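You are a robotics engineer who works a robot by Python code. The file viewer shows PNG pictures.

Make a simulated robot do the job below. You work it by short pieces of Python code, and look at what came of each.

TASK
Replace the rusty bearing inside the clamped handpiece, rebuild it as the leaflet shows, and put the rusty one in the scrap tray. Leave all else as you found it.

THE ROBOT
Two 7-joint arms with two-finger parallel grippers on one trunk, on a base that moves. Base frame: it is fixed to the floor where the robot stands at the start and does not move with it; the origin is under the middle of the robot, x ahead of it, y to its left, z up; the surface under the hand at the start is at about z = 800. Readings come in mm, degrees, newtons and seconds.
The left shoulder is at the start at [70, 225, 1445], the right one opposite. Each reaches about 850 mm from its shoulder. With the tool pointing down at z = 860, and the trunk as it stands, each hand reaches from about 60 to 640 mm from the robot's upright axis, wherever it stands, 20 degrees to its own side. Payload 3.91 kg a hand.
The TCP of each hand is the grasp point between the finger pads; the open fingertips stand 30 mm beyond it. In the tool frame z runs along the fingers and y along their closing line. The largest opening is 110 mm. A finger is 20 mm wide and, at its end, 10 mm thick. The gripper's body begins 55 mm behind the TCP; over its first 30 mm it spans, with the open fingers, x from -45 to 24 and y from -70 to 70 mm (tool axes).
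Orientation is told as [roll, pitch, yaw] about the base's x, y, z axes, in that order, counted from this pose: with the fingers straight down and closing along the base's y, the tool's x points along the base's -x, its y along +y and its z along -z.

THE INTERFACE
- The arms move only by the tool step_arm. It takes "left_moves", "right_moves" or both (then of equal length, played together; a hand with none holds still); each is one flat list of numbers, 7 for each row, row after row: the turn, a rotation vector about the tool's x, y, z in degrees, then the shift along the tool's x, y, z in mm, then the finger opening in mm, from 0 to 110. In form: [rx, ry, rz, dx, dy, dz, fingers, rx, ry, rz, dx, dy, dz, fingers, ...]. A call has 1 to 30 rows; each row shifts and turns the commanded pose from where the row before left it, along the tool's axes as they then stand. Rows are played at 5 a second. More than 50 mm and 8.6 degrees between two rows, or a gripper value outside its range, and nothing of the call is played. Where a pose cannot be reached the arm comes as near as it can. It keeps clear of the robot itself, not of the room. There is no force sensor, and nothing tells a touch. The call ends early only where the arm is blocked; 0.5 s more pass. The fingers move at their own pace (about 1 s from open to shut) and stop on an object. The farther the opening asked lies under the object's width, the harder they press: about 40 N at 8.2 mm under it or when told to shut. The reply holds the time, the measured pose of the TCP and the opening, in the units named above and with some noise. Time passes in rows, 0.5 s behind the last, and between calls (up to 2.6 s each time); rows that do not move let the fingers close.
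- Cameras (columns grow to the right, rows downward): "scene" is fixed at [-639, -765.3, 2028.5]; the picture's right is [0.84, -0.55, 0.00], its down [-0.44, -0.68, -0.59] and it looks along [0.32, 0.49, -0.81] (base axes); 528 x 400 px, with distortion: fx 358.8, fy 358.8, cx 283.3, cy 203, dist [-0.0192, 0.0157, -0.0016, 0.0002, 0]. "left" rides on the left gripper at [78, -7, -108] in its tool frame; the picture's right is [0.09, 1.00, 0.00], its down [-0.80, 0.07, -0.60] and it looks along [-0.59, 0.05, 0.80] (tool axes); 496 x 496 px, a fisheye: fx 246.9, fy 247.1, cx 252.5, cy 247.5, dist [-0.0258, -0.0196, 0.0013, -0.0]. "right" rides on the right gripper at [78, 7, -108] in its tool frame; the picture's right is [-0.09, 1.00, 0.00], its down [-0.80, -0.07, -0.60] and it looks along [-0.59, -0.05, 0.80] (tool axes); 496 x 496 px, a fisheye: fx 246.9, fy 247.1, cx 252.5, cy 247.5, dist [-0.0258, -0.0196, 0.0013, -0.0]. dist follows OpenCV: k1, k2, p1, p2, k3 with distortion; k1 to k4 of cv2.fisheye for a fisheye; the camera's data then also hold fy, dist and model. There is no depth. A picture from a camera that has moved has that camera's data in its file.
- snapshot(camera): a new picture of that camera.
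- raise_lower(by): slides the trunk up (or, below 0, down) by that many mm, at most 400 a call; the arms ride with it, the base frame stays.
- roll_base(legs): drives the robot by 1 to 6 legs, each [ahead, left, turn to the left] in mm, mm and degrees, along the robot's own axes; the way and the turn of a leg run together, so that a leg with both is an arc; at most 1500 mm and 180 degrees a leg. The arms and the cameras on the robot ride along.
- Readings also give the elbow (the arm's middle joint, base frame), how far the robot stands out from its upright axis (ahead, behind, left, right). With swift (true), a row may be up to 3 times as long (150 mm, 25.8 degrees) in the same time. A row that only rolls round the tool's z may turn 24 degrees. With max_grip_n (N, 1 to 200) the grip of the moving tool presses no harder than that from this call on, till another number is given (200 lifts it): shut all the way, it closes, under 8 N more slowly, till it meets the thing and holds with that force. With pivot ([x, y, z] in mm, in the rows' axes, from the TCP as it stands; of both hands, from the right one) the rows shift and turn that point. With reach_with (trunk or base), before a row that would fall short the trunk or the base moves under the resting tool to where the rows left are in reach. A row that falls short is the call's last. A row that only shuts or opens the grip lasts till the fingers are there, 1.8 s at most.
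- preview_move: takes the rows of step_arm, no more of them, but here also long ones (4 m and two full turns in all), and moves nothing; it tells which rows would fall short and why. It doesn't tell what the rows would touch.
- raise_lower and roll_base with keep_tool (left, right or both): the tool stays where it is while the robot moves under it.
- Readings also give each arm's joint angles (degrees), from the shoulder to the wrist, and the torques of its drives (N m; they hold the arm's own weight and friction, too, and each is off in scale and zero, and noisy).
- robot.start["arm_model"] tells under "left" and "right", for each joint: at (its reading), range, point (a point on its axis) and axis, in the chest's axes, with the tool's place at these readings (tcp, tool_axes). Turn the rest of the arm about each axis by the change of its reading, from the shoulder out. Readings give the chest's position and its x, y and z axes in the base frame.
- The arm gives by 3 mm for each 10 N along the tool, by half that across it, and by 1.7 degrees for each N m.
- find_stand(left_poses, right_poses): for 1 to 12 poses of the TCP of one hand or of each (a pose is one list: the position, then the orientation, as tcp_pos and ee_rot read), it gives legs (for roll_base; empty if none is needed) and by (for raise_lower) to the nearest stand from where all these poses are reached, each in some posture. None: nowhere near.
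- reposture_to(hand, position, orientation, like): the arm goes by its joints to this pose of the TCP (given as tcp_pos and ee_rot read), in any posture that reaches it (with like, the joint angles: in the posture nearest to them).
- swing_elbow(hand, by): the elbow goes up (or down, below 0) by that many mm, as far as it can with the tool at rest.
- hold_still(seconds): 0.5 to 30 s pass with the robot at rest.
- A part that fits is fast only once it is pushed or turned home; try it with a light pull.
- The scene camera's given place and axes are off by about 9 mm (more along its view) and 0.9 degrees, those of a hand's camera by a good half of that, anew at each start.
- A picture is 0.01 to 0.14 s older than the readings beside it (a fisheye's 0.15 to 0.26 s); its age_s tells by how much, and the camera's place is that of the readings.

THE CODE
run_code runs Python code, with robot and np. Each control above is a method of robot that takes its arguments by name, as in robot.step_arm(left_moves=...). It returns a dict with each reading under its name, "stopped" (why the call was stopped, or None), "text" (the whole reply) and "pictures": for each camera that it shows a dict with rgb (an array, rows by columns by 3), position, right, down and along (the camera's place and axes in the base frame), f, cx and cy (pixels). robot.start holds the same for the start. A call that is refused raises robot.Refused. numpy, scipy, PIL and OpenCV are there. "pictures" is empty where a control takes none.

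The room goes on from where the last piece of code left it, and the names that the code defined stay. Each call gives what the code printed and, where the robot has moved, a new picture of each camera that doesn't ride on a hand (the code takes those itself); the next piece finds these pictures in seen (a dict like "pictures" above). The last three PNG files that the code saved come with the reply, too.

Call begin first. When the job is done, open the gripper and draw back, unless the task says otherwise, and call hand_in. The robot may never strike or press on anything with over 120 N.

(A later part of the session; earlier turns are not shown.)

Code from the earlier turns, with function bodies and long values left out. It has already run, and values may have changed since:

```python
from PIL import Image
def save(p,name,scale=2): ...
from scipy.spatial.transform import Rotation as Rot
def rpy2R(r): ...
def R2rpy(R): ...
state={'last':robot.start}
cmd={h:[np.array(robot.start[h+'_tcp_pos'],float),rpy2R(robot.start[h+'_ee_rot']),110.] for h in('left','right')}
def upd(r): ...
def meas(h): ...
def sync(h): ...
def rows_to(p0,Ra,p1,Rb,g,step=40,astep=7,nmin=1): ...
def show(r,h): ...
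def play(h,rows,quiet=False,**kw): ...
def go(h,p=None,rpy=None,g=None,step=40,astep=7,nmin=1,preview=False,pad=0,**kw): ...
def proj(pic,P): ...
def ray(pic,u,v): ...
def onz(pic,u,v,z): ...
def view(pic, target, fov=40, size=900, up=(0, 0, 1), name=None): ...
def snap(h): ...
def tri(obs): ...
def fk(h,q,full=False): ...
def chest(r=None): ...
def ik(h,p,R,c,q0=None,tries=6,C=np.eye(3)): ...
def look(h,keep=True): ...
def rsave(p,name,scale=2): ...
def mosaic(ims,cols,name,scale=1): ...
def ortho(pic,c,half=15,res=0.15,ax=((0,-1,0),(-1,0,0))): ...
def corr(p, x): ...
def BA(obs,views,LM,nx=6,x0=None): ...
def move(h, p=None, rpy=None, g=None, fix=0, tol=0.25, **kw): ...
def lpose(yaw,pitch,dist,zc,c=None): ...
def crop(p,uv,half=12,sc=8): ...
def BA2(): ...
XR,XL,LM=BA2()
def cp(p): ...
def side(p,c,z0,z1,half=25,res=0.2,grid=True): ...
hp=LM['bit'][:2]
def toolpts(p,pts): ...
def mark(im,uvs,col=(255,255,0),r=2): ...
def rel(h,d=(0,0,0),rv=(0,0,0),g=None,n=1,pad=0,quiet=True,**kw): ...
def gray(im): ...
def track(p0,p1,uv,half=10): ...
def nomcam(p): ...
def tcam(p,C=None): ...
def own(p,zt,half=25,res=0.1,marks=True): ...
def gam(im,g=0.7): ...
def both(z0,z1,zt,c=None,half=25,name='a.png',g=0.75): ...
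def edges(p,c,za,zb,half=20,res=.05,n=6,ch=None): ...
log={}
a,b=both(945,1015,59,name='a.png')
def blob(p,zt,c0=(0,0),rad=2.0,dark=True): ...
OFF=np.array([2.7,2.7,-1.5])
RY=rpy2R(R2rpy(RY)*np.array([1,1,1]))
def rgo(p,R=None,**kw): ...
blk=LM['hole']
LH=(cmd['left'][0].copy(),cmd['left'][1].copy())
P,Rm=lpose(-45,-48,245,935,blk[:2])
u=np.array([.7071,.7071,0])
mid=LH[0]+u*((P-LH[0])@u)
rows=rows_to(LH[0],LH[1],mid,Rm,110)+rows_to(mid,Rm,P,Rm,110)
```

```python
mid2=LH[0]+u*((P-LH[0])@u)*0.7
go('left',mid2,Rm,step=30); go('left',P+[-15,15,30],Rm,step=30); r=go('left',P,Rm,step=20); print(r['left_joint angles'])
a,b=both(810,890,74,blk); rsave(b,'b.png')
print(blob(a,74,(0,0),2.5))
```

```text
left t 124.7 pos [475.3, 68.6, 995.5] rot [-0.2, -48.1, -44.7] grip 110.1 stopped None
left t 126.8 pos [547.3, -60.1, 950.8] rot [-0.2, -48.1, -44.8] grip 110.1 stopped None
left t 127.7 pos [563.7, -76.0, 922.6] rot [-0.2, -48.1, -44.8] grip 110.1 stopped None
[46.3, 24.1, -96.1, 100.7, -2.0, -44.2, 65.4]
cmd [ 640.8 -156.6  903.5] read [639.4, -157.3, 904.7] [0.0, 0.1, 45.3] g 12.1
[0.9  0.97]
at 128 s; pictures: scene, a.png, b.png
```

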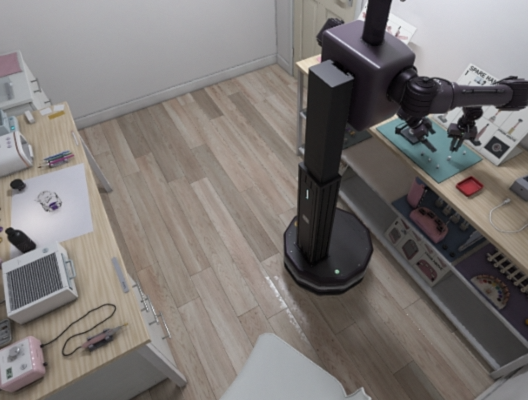

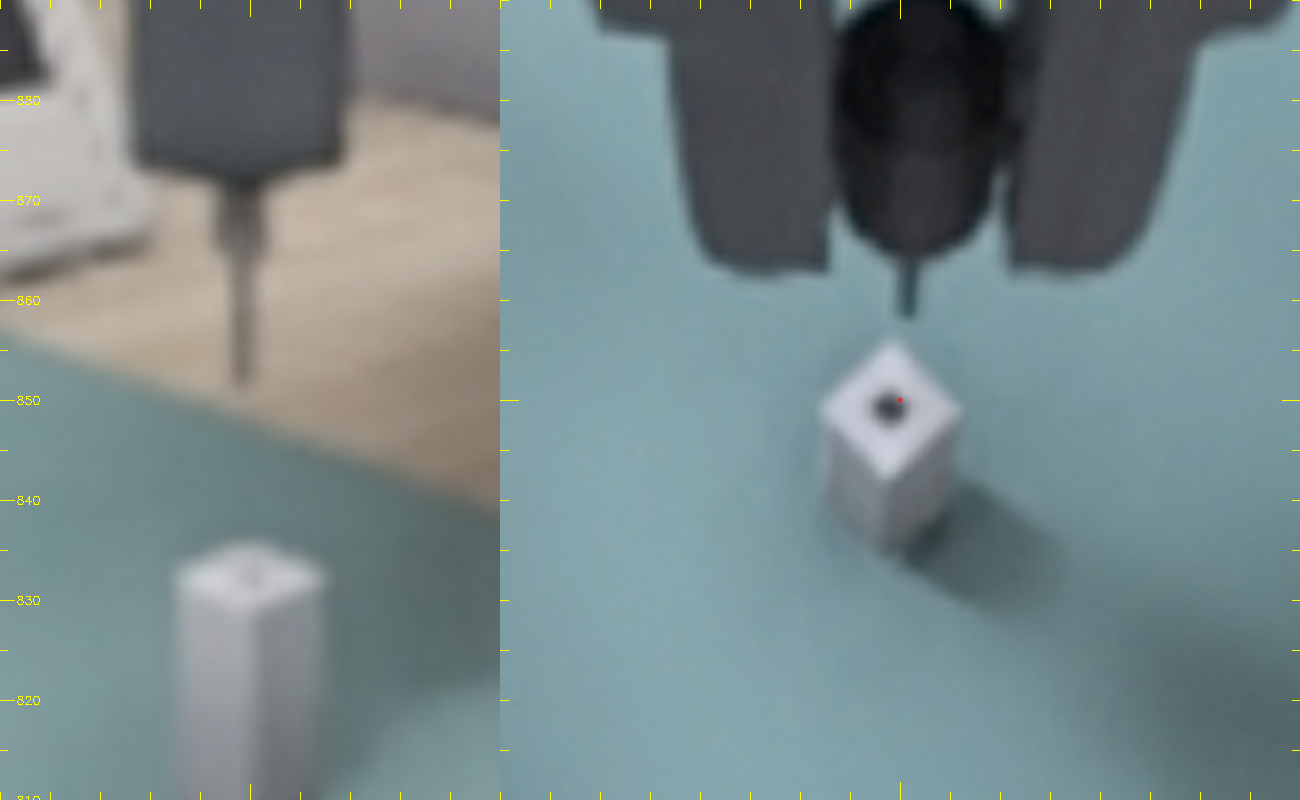

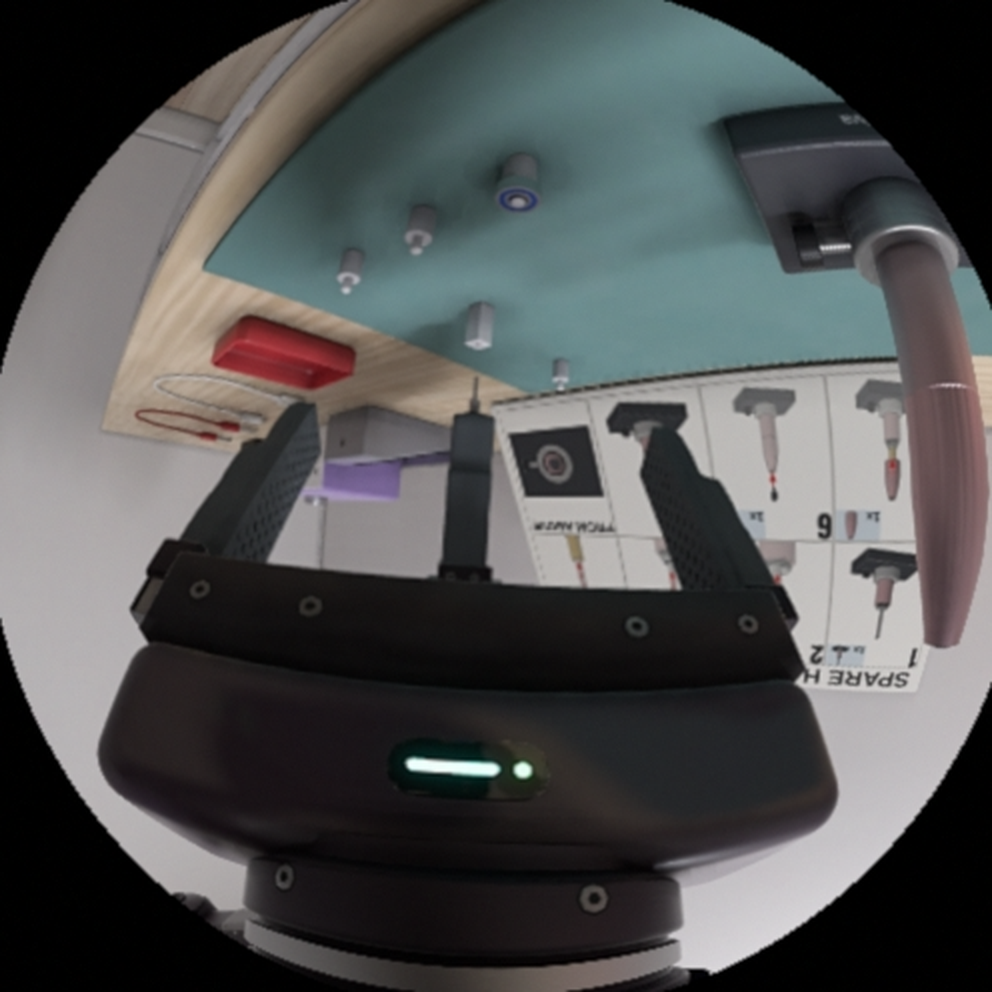

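```python
def both(z0,z1,zt,c=None,half=15,name='a.png',g=0.8,res=.06):
    c=hp if c is None else np.array(c)[:2]
    a=look('right',False); b=snap('left'); b['hand']='left'
    im,rt=side(b,c,z0,z1,half,res); o=own(a,zt,(z1-z0)/2,res); n=min(im.shape[0],o.shape[0])
    Image.fromarray(gam(np.hstack([im[:n],o[:n]]),g)).save(name)
    print('cmd',cmd['right'][0].round(1),'read',state['last']['right_tcp_pos'],state['last']['right_ee_rot'],'g',a['g'],'tq',state['last']['right_joint torques'][:4])
    return a,b
_edges=edges
def edges(*a,**k): return [(float(x),m) for x,m in _edges(*a,**k)]
rel('right',(.85,.8,16),n=6)
a,b=both(818,862,57,blk)
print(blob(a,57,(0,0),2.5),edges(b,blk,838,846,6,n=2),edges(b,blk,820,828,12,n=3))
```

```text
cmd [ 639.7 -156.6  887.5] read [639.0, -158.4, 887.2] [0.0, 0.1, 45.3] g 12.1 tq [14.77, 0.8, 5.02, 0.57]
[ 0.75 -0.18] [(-1.15, -29), (1.0, 18)] [(-6.9, 23), (0.25, -30), (7.35, -31)]
at 131 s; pictures: scene, a.png
```

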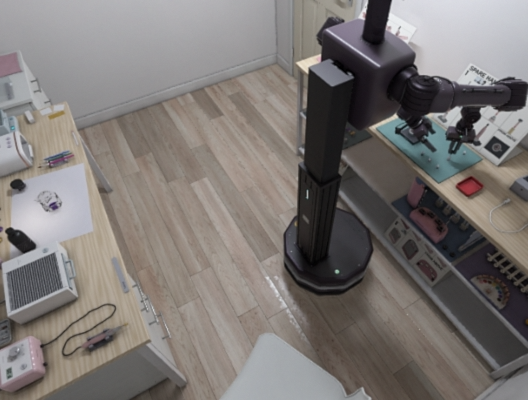

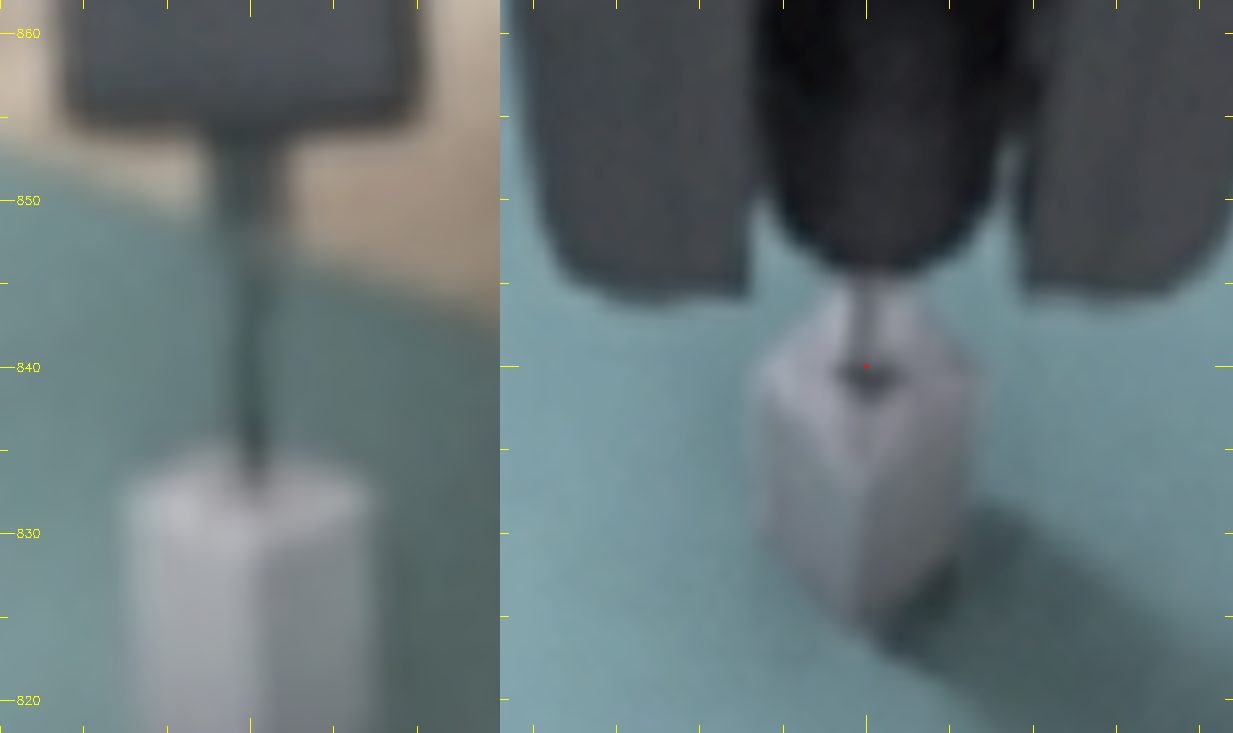

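```python
rel('right',(.1,-.2,8),n=5)
a,b=both(818,862,49,blk)
```

```text
cmd [ 639.7 -156.8  879.5] read [638.8, -159.1, 880.6] [0.0, 0.1, 45.3] g 12.1 tq [15.04, 0.98, 5.05, 1.49]
at 133 s; pictures: scene, a.png
```

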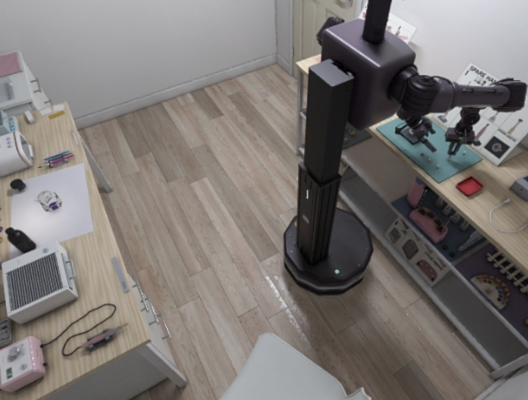

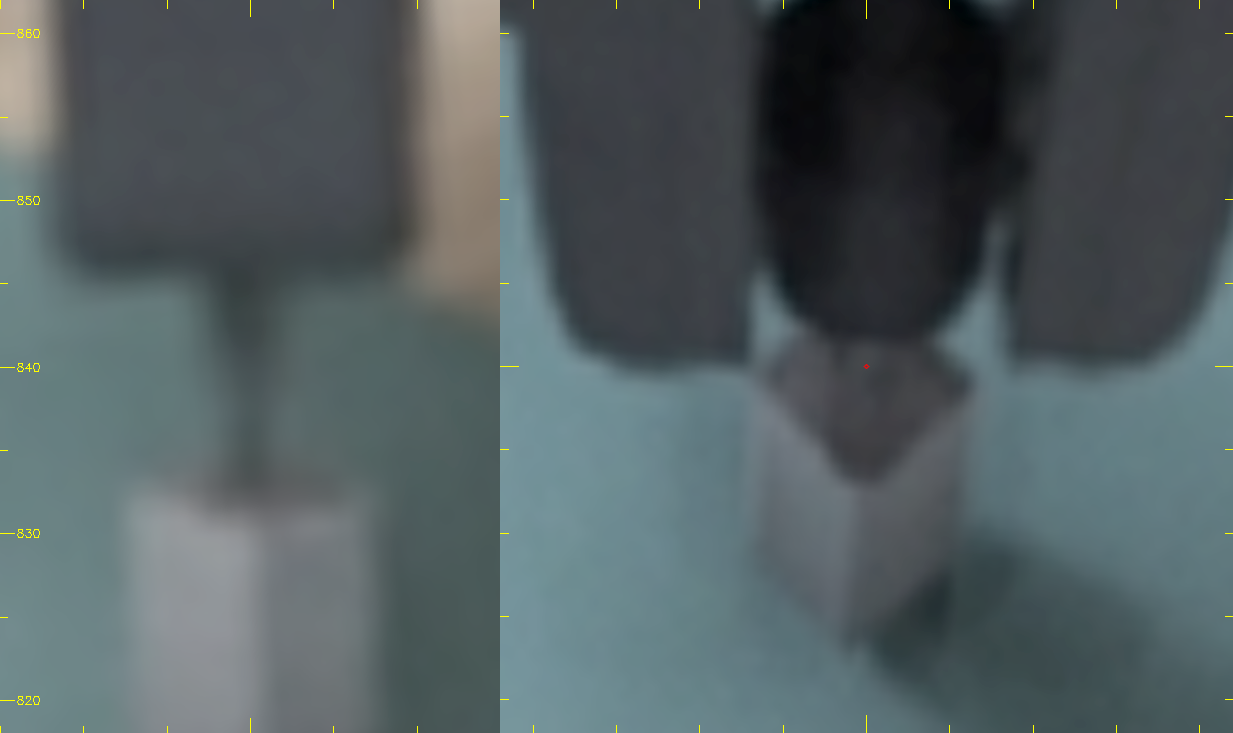

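```python
rel('right',(.2,0,6.5),n=4)
a,b=both(818,862,42.5,blk); log['bit_park']=(cmd['right'][0].copy(),a,b)
rel('right',g=26,pad=3)
rel('right',(0,0,-30),n=5)
a,b=both(820,880,45,blk,name='b.png',res=.08)
```

```text
cmd [ 639.6 -157.   873. ] read [639.9, -159.0, 873.2] [0.0, 0.1, 45.3] g 12.1 tq [15.01, 0.88, 5.43, 0.66]
cmd [ 639.6 -157.   903. ] read [639.2, -158.2, 902.8] [0.1, 0.1, 45.3] g 25.6 tq [14.63, 0.01, 5.45, 1.06]
at 138 s; pictures: scene, a.png, b.png
```

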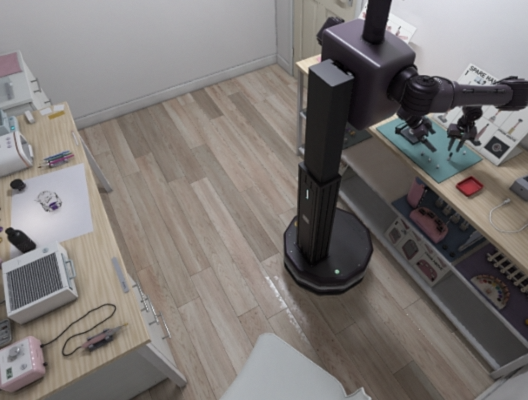

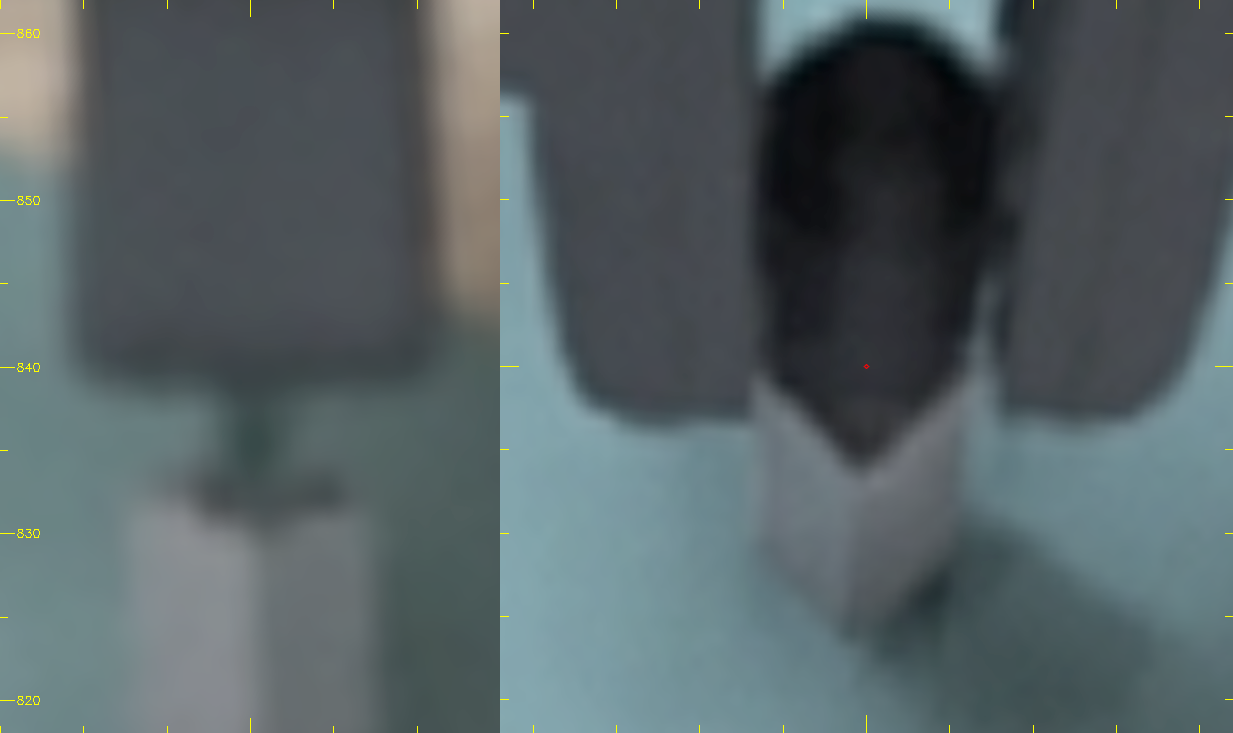

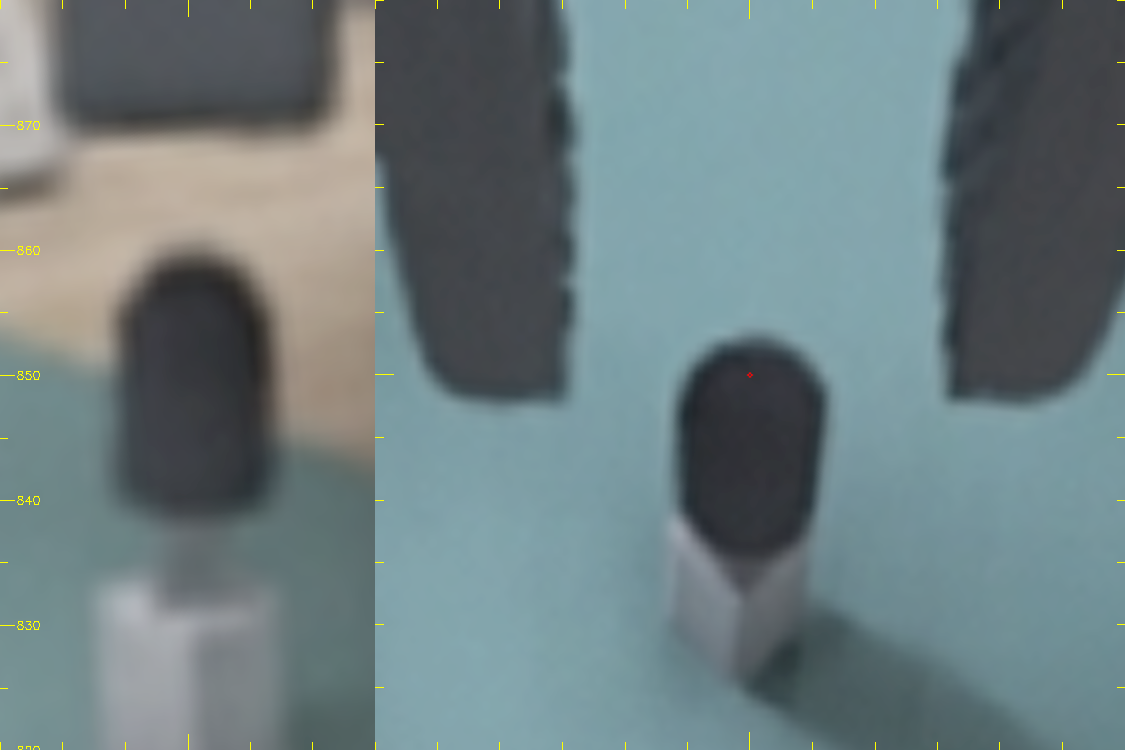

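```python
LB=(cmd['left'][0].copy(),cmd['left'][1].copy())
LM['pC']=np.array([725.,-171.,822])
rgo([blk[0],blk[1],940]); 
rgo([705,-180,920]); pc1=look('right',False); b=snap('left'); b['hand']='left'
mosaic([side(b,LM[n],795,845,15,.08)[0] for n in('brg','pB','pA','pC')]+[],4,'a.png')
Image.fromarray(ortho(cp(pc1),LM['pC'],20,.08)).save('b.png')
rgo([650,-150,1040])
go('left',LB[0]+[-15,15,30],LB[1],step=30); go('left',mid2,LB[1],step=30); go('left',LH[0]+[0,0,-30],LH[1],step=30)
```

```text
right t 139.0 pos [640.1, -156.8, 938.6] rot [0.1, 0.1, 45.3] grip 25.6 stopped None
right t 139.9 pos [708.0, -179.2, 919.8] rot [0.1, 0.3, 45.2] grip 25.6 stopped None
right t 142.3 pos [651.2, -149.3, 1038.4] rot [0.0, 0.2, 45.2] grip 25.6 stopped None
left t 143.2 pos [549.0, -60.2, 951.0] rot [-0.2, -48.1, -44.8] grip 110.1 stopped None
left t 145.5 pos [474.2, 68.5, 996.4] rot [-0.3, -48.2, -44.8] grip 110.1 stopped None
left t 147.4 pos [538.8, 131.4, 965.4] rot [-0.8, -58.2, -44.5] grip 110.1 stopped None
at 147 s; pictures: scene, a.png, b.png
```

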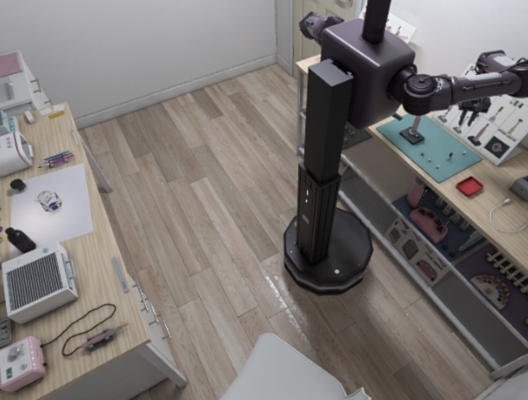

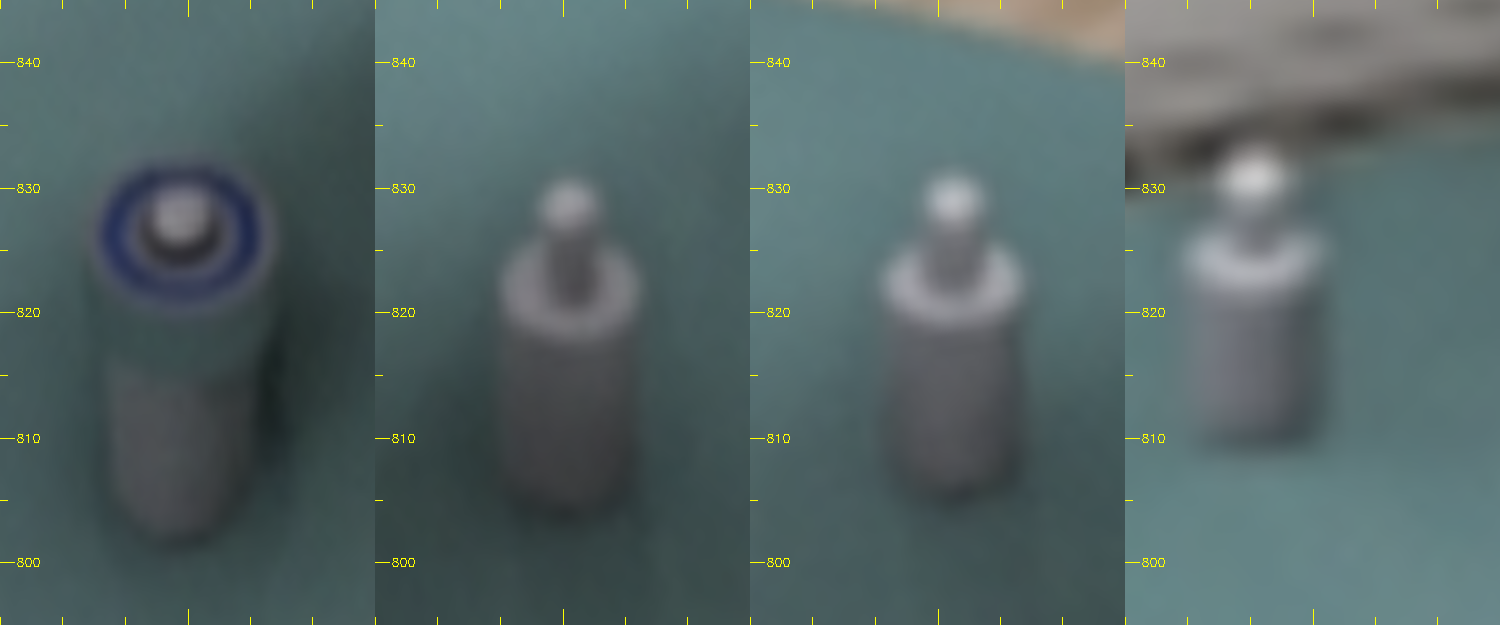

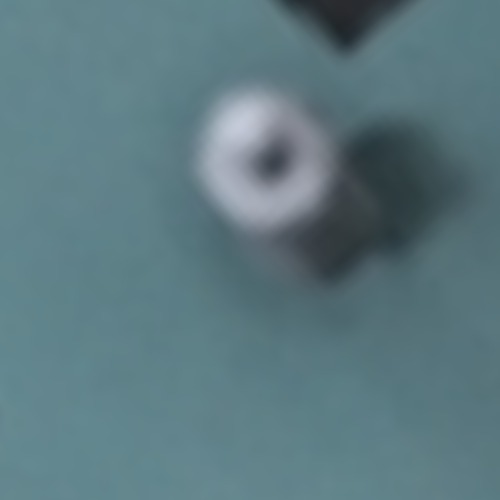

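```python
rgo([hp[0],hp[1],1040],g=42,step=30); rgo([hp[0],hp[1],1000],step=15)
a,b=both(930,990,40,half=20,res=.08,name='a.png')
print(blob(a,40,(0,0)))
```

```text
right t 150.0 pos [609.9, 51.8, 1039.1] rot [0.0, 0.3, 45.2] grip 41.7 stopped None
right t 151.1 pos [610.5, 52.3, 997.6] rot [0.0, 0.3, 45.2] grip 41.7 stopped None
cmd [612.   54.1 998.5] read [610.1, 53.3, 999.9] [0.0, 0.3, 45.2] g 41.7 tq [15.36, 1.32, 5.93, 0.48]
[ 0.37 -0.67]
at 152 s; pictures: scene, a.png
```

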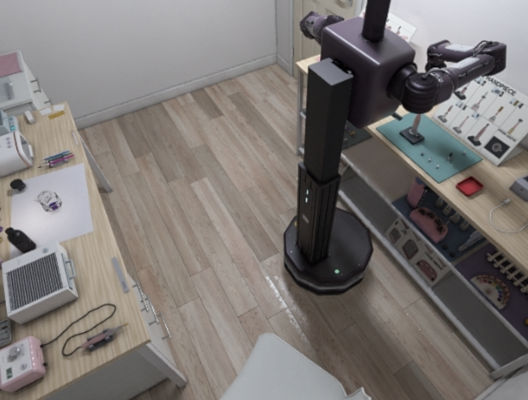

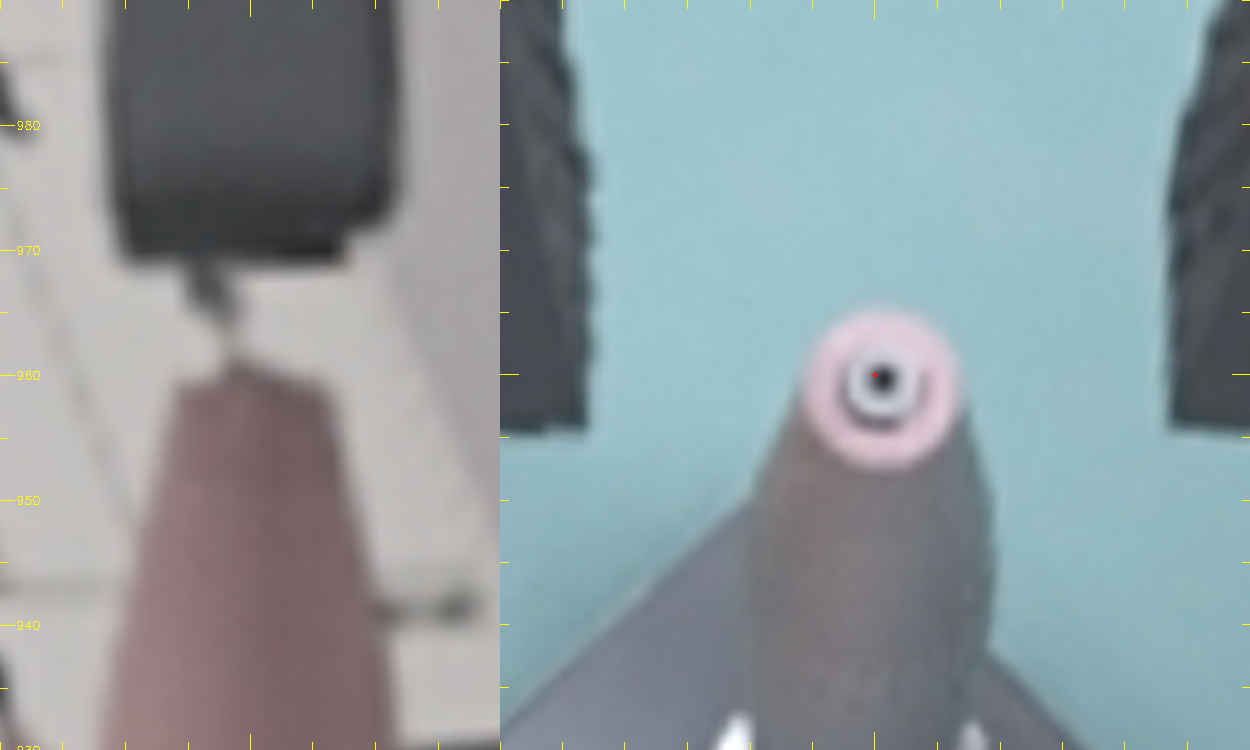

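```python
rel('right',(0,-.5,68),n=10)
a,b=both(875,945,30,half=25,res=.1,name='a.png')
print(edges(b,hp,905,915,n=4),edges(b,hp,878,886,n=2))
```

```text
cmd [612.4  53.8 930.5] read [610.6, 53.2, 930.6] [0.0, 0.3, 45.2] g 41.7 tq [15.13, 0.72, 5.37, 1.35]
[(-14.7, -38), (-12.3, -40), (12.0, 16), (13.7, -9)] [(-11.6, -10), (13.3, 25)]
at 155 s; pictures: scene, a.png
```

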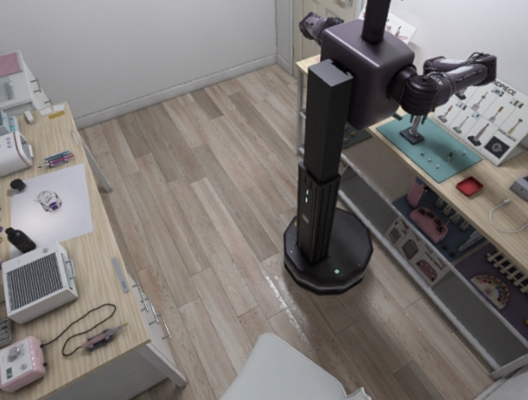

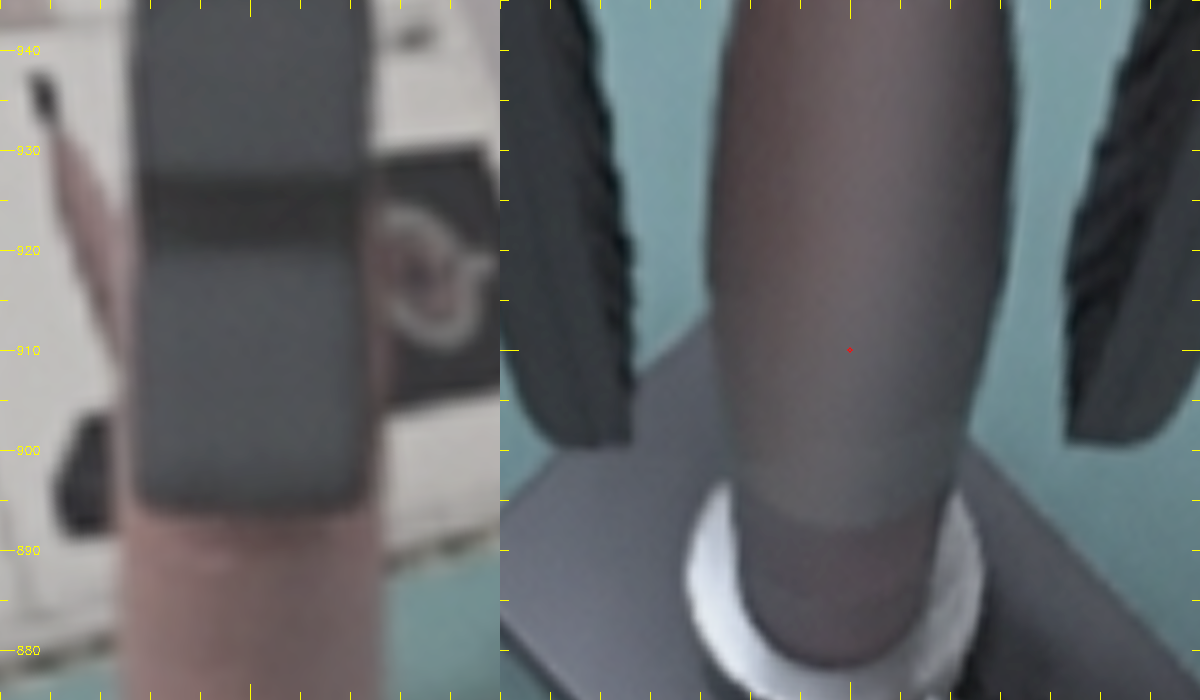

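```python
r=rel('right',g=0,pad=2,max_grip_n=40)
a0,b0=both(870,920,30,half=20,res=.08,name='a.png'); log['nose_grip']=(cmd['right'][0].copy(),a0,b0)
r=rel('right',(0,0,-3),n=3)
a,b=both(870,920,30,half=20,res=.08,name='b.png')
uvf=proj(cp(b0),[[hp[0]-18,hp[1]+18,928]])[0]
print('finger shift px',track(b0,b,uvf,16))
```

```text
cmd [612.4  53.8 930.5] read [610.6, 53.2, 930.5] [0.2, -0.1, 45.3] g 25.3 tq [15.68, 1.64, 4.76, 0.07]
cmd [612.4  53.8 933.5] read [610.6, 53.0, 930.6] [0.3, -0.1, 45.3] g 25.3 tq [17.99, 1.49, 6.37, 0.32]
finger shift px [-0.5  0. ]
at 158 s; pictures: scene, a.png, b.png
```

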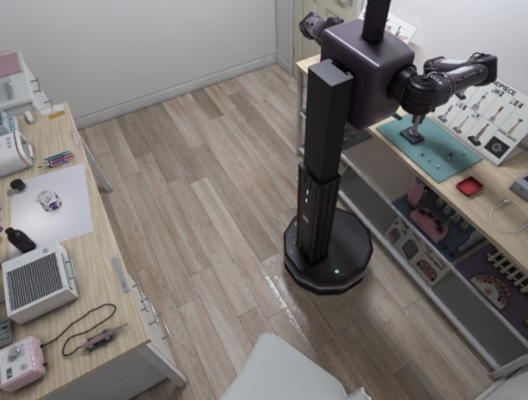

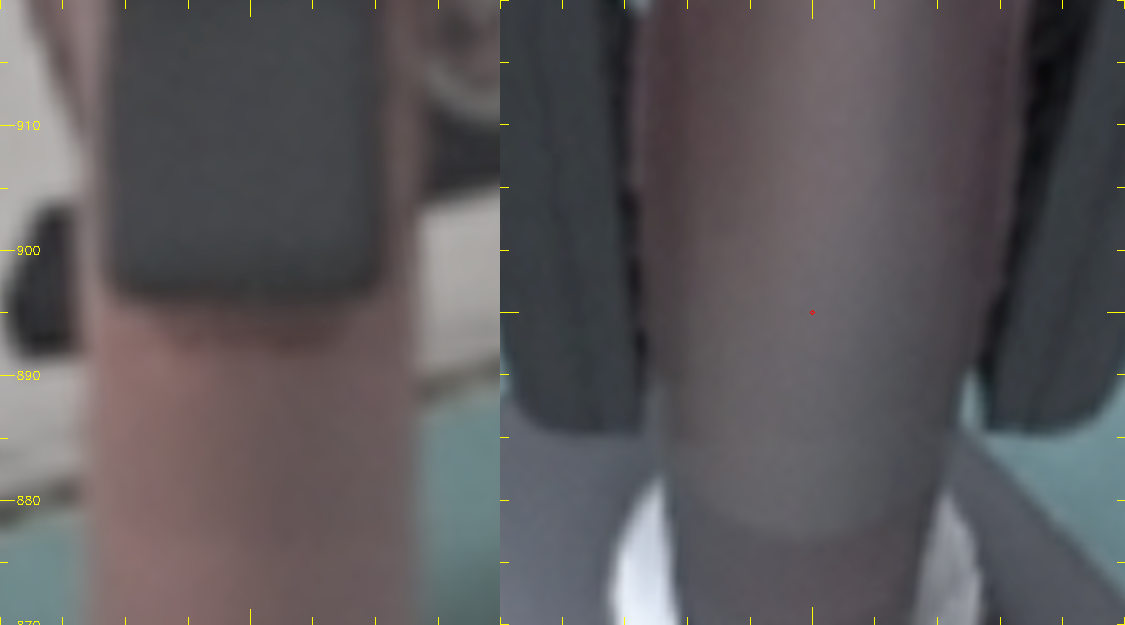

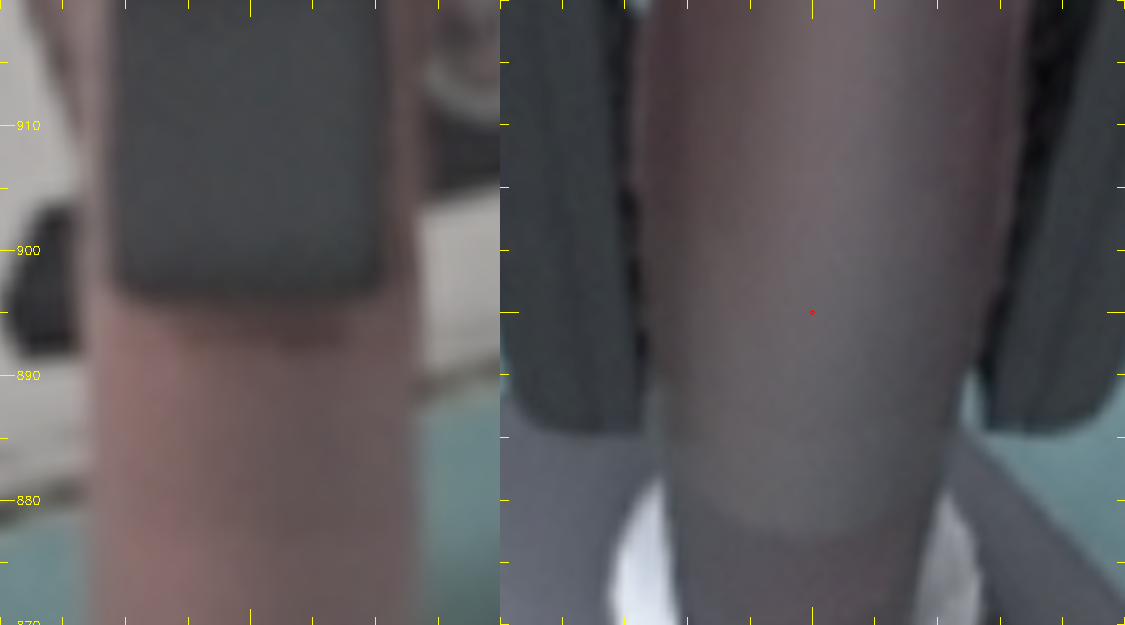

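```python
rel('right',(0,0,2.5),n=2)
for i in range(6):
    r=rel('right',rv=(0,0,-4),n=2)
    print(r['right_ee_rot'],r['right_tcp_pos'],r['right_joint torques'],r['right_grip_width'],r['stopped'])
    if r['stopped'] or abs(r['right_joint torques'][6])>1.5: break
a,b=both(870,920,30,half=20,res=.08,name='a.png')
mosaic([view(cp(x),[hp[0],hp[1],880],fov=50,size=600)['rgb'] for x in (b0,b)],2,'b.png')
```

```text
[0.2, -0.1, 48.8] [609.8, 52.4, 928.8] [16.08, 1.49, 5.14, 0.76, -1.28, 0.22, 0.13] 25.3 None
[0.2, 0.0, 52.5] [609.9, 52.3, 928.8] [17.1, 0.65, 5.87, 0.22, -0.16, -0.38, -0.1] 25.3 None
[0.2, -0.1, 56.9] [609.9, 52.3, 928.8] [17.58, 0.79, 5.75, -0.33, -0.23, -0.4, -0.08] 25.3 None
[0.2, 0.1, 60.7] [610.2, 52.4, 928.9] [18.18, 0.64, 5.85, -0.96, 0.03, -0.41, 0.0] 25.3 None
[0.1, 0.2, 64.9] [610.3, 52.2, 928.9] [17.61, 0.29, 6.09, -0.46, 0.09, -0.43, 0.01] 25.3 None
[0.1, 0.0, 69.2] [610.1, 52.2, 928.9] [17.61, 0.07, 5.94, -0.6, 0.16, -0.27, 0.09] 25.3 None
cmd [612.4  53.8 931. ] read [610.2, 52.2, 928.9] [0.1, 0.0, 69.2] g 25.3 tq [17.17, 0.64, 6.53, -0.57]
at 163 s; pictures: scene, a.png, b.png
```

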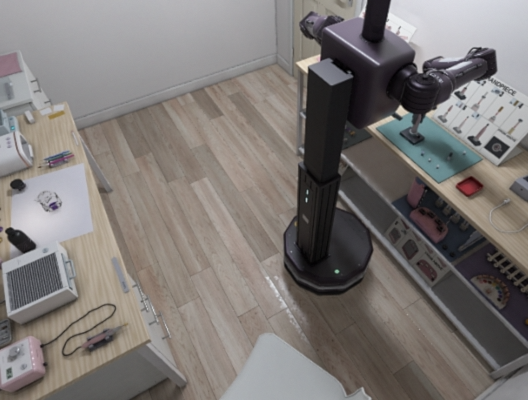

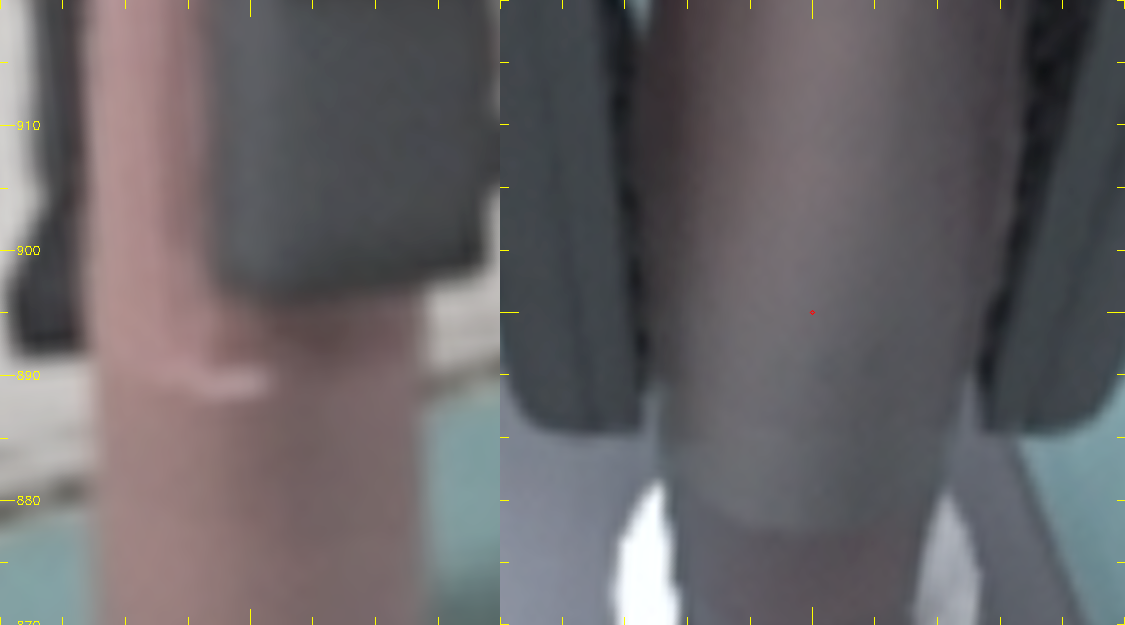

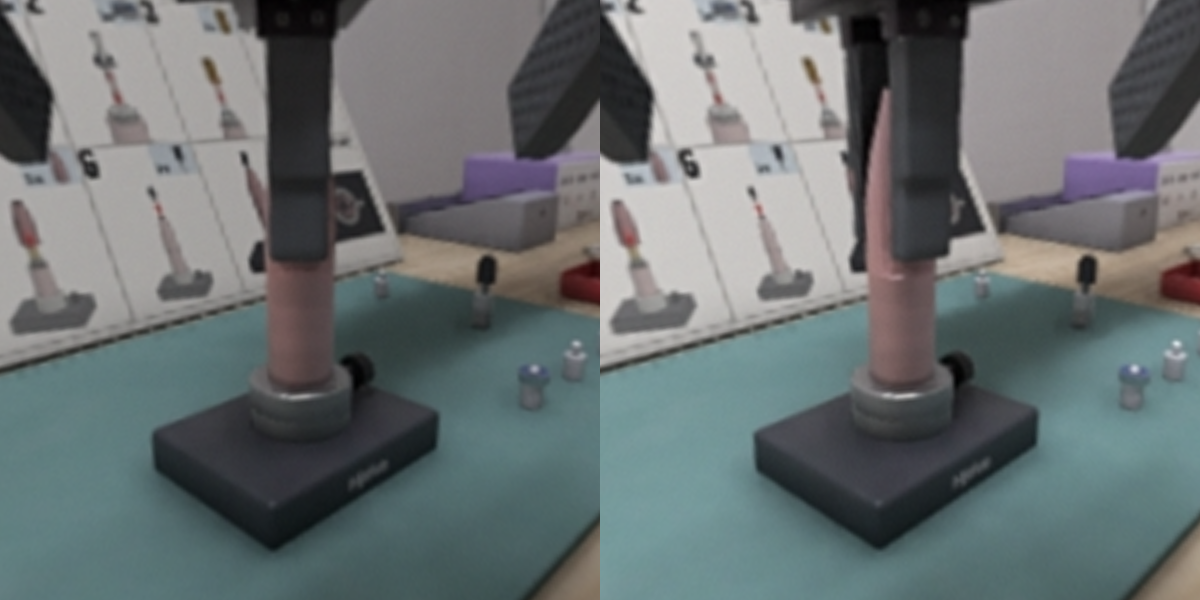

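```python
def foot(p,name=None,z=822):
    q=cp(p); im=ortho(q,[612,50,z],75,.25)
    return im
bref=b0
f0,f1=foot(b0),foot(b)
Image.fromarray(np.hstack([gam(f0),gam(f1),np.clip(128+3*(f1.astype(int)-f0),0,255).astype(np.uint8)])).save('a.png')
for nm,P_ in dict(mat=LM['matD'],hole=LM['hole'],brg=LM['brg']).items(): print(nm,track(b0,b,proj(cp(b0),P_)[0],10))
```

```text
mat [0.25 0.  ]
hole [0. 0.]
brg [ 0.125 -0.125]
at 163 s; pictures: a.png
```

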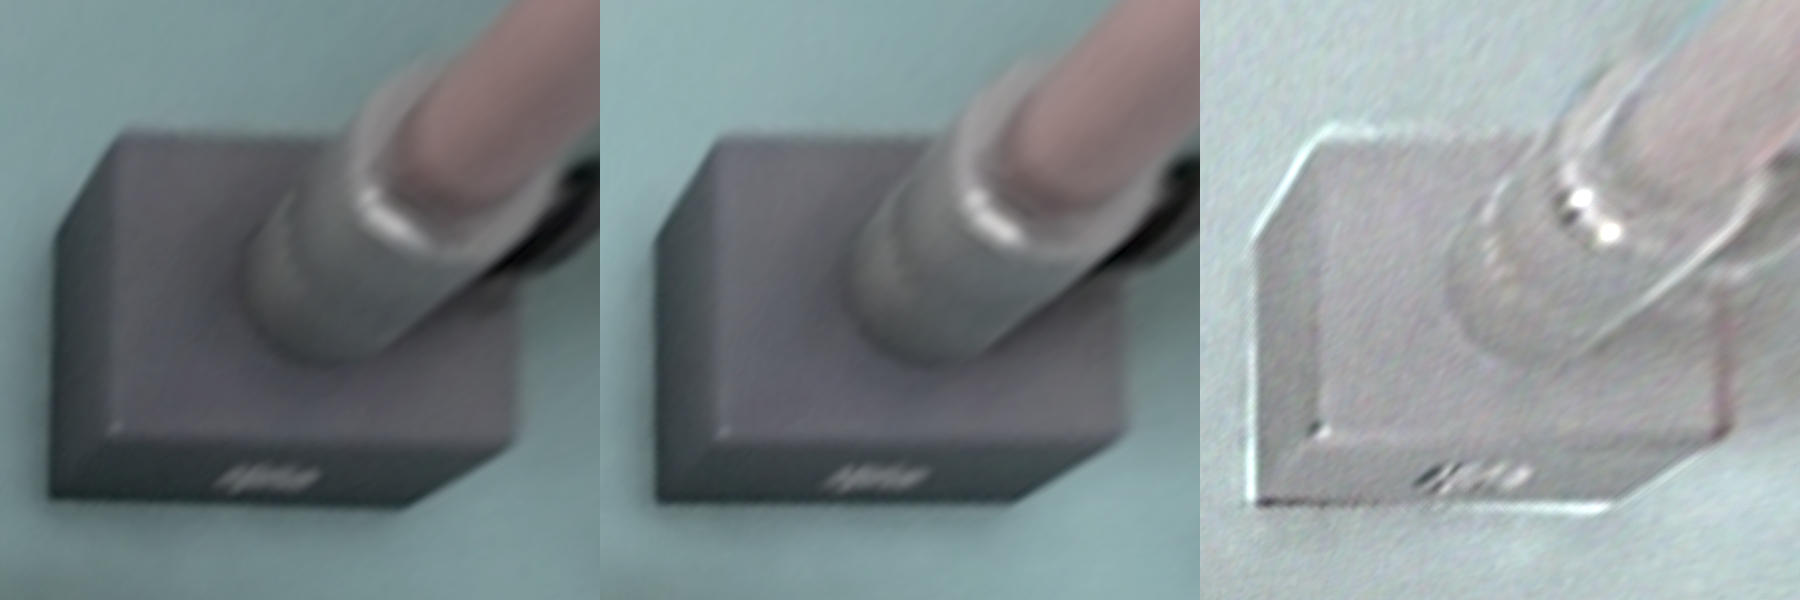

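```python
def turn(deg,dz=0,per=8,verbose=True,lim=1.2,chunk=3):
    n=int(np.ceil(abs(deg)/per)); 
    for i in range(0,n,chunk):
        k=min(chunk,n-i)
        r=rel('right',(0,0,dz*k/n),(0,0,-deg*k/n),n=k)
        if verbose: print(r['right_ee_rot'],r['right_tcp_pos'],r['right_joint torques'],r['right_joint angles'][6],r['right_grip_width'],r['stopped'])
        if r['stopped'] or abs(r['right_joint torques'][6])>lim: return False
    return True
def footdiff(p0,p1,name='b.png'):
    f0,f1=foot(p0),foot(p1)
    Image.fromarray(np.hstack([gam(f1),np.clip(128+3*(f1.astype(int)-f0),0,255).astype(np.uint8)])).save(name)
b1=b
turn(66)
a,b=both(870,920,30,half=20,res=.08,name='a.png'); footdiff(b1,b)
```

```text
[0.1, 0.1, 91.3] [609.8, 52.3, 928.9] [16.66, 0.59, 5.57, -2.24, -0.1, -0.43, 0.22] 82.0 25.3 None
[0.2, 0.1, 113.0] [609.6, 52.3, 929.1] [16.4, 1.5, 4.73, -2.49, 0.09, -0.82, 0.12] 59.1 25.3 None
[0.1, -0.2, 135.1] [610.9, 54.5, 930.3] [16.05, 2.24, 4.65, -1.92, -0.16, -0.64, 0.16] 38.1 25.3 None
cmd [612.4  53.8 931. ] read [611.0, 54.5, 930.3] [0.1, -0.2, 135.1] g 25.3 tq [16.39, 1.4, 4.62, -1.35]
at 167 s; pictures: scene, a.png, b.png
```

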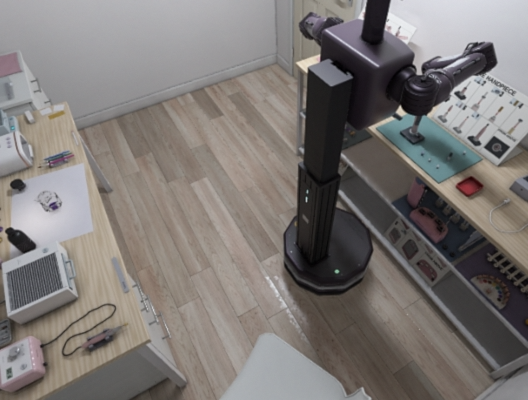

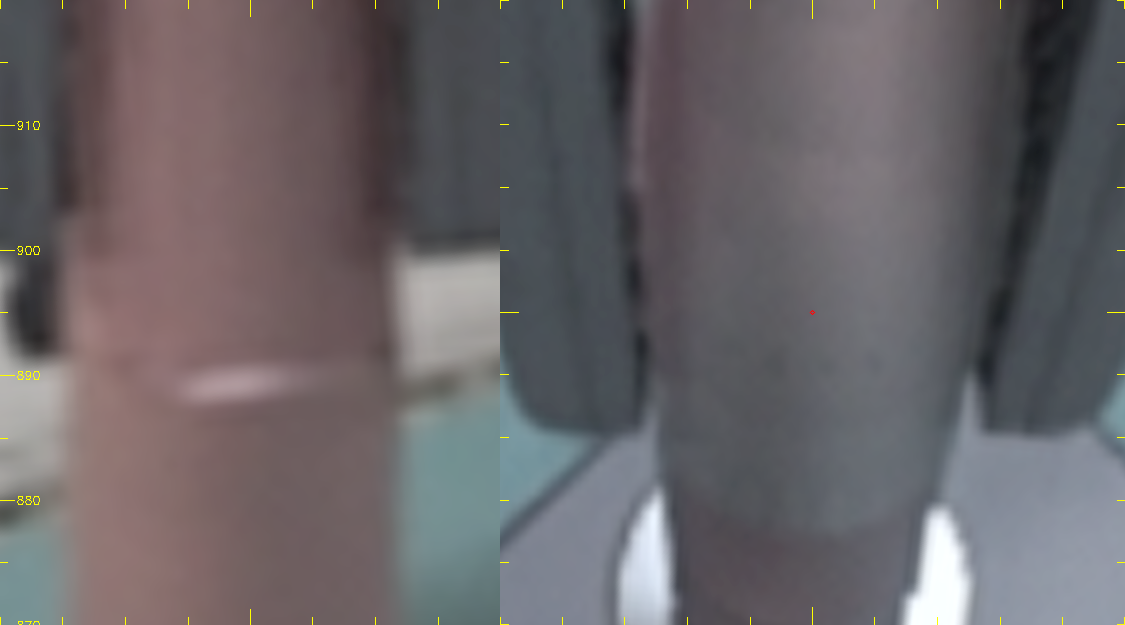

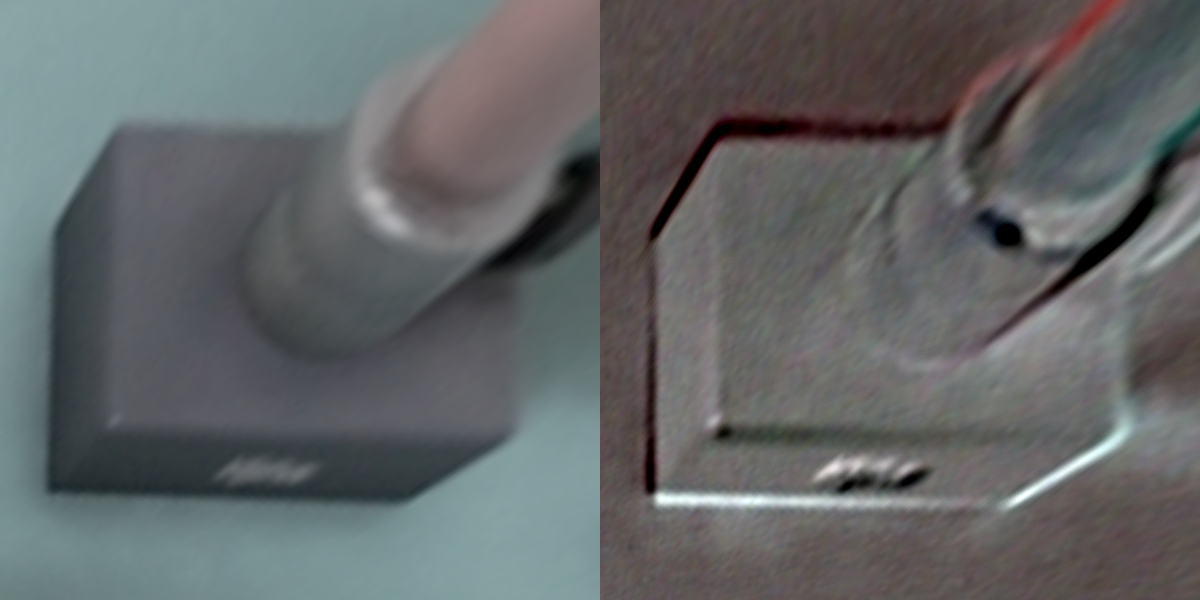

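```python
b2=b
def turnw(deg,dw=(0,0,0),per=8,verbose=True,lim=1.2,chunk=4):
    # roll about the tool axis with a shift given in base axes
    n=int(np.ceil(abs(deg)/per))
    for i in range(0,n,chunk):
        k=min(chunk,n-i); p0,Ra,g=cmd['right']
        rows=rows_to(p0,Ra,p0+np.array(dw,float)*k/n,Ra@Rot.from_rotvec([0,0,-deg*k/n],degrees=True).as_matrix(),g,astep=per+.01,nmin=k)
        r=play('right',rows,quiet=True)
        if verbose: print(r['right_ee_rot'],r['right_tcp_pos'],r['right_joint torques'],r['right_joint angles'][6],r['right_grip_width'],r['stopped'])
        if r['stopped'] or abs(r['right_joint torques'][6])>lim: return False
    return True
turnw(90,(0,-1.5,.5))
a,b=both(870,920,30,half=20,res=.08,name='a.png'); footdiff(b2,b)
```

```text
[0.0, -0.1, 165.5] [610.7, 54.0, 930.5] [16.52, 2.25, 4.86, -0.38, -0.43, -0.11, 0.25] 6.7 25.3 None
[0.0, -0.1, -164.9] [610.7, 53.8, 931.1] [15.84, 0.95, 3.87, -0.27, -0.74, -0.06, 0.15] -22.5 25.3 None
[0.0, 0.1, -134.8] [610.9, 53.3, 931.2] [15.7, 1.65, 4.42, -1.23, -0.61, -0.37, 0.17] -51.9 25.3 None
cmd [612.4  52.3 931.5] read [610.9, 53.3, 931.2] [0.0, 0.1, -134.7] g 25.3 tq [15.67, 1.42, 3.98, -0.52]
at 171 s; pictures: scene, a.png, b.png
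```

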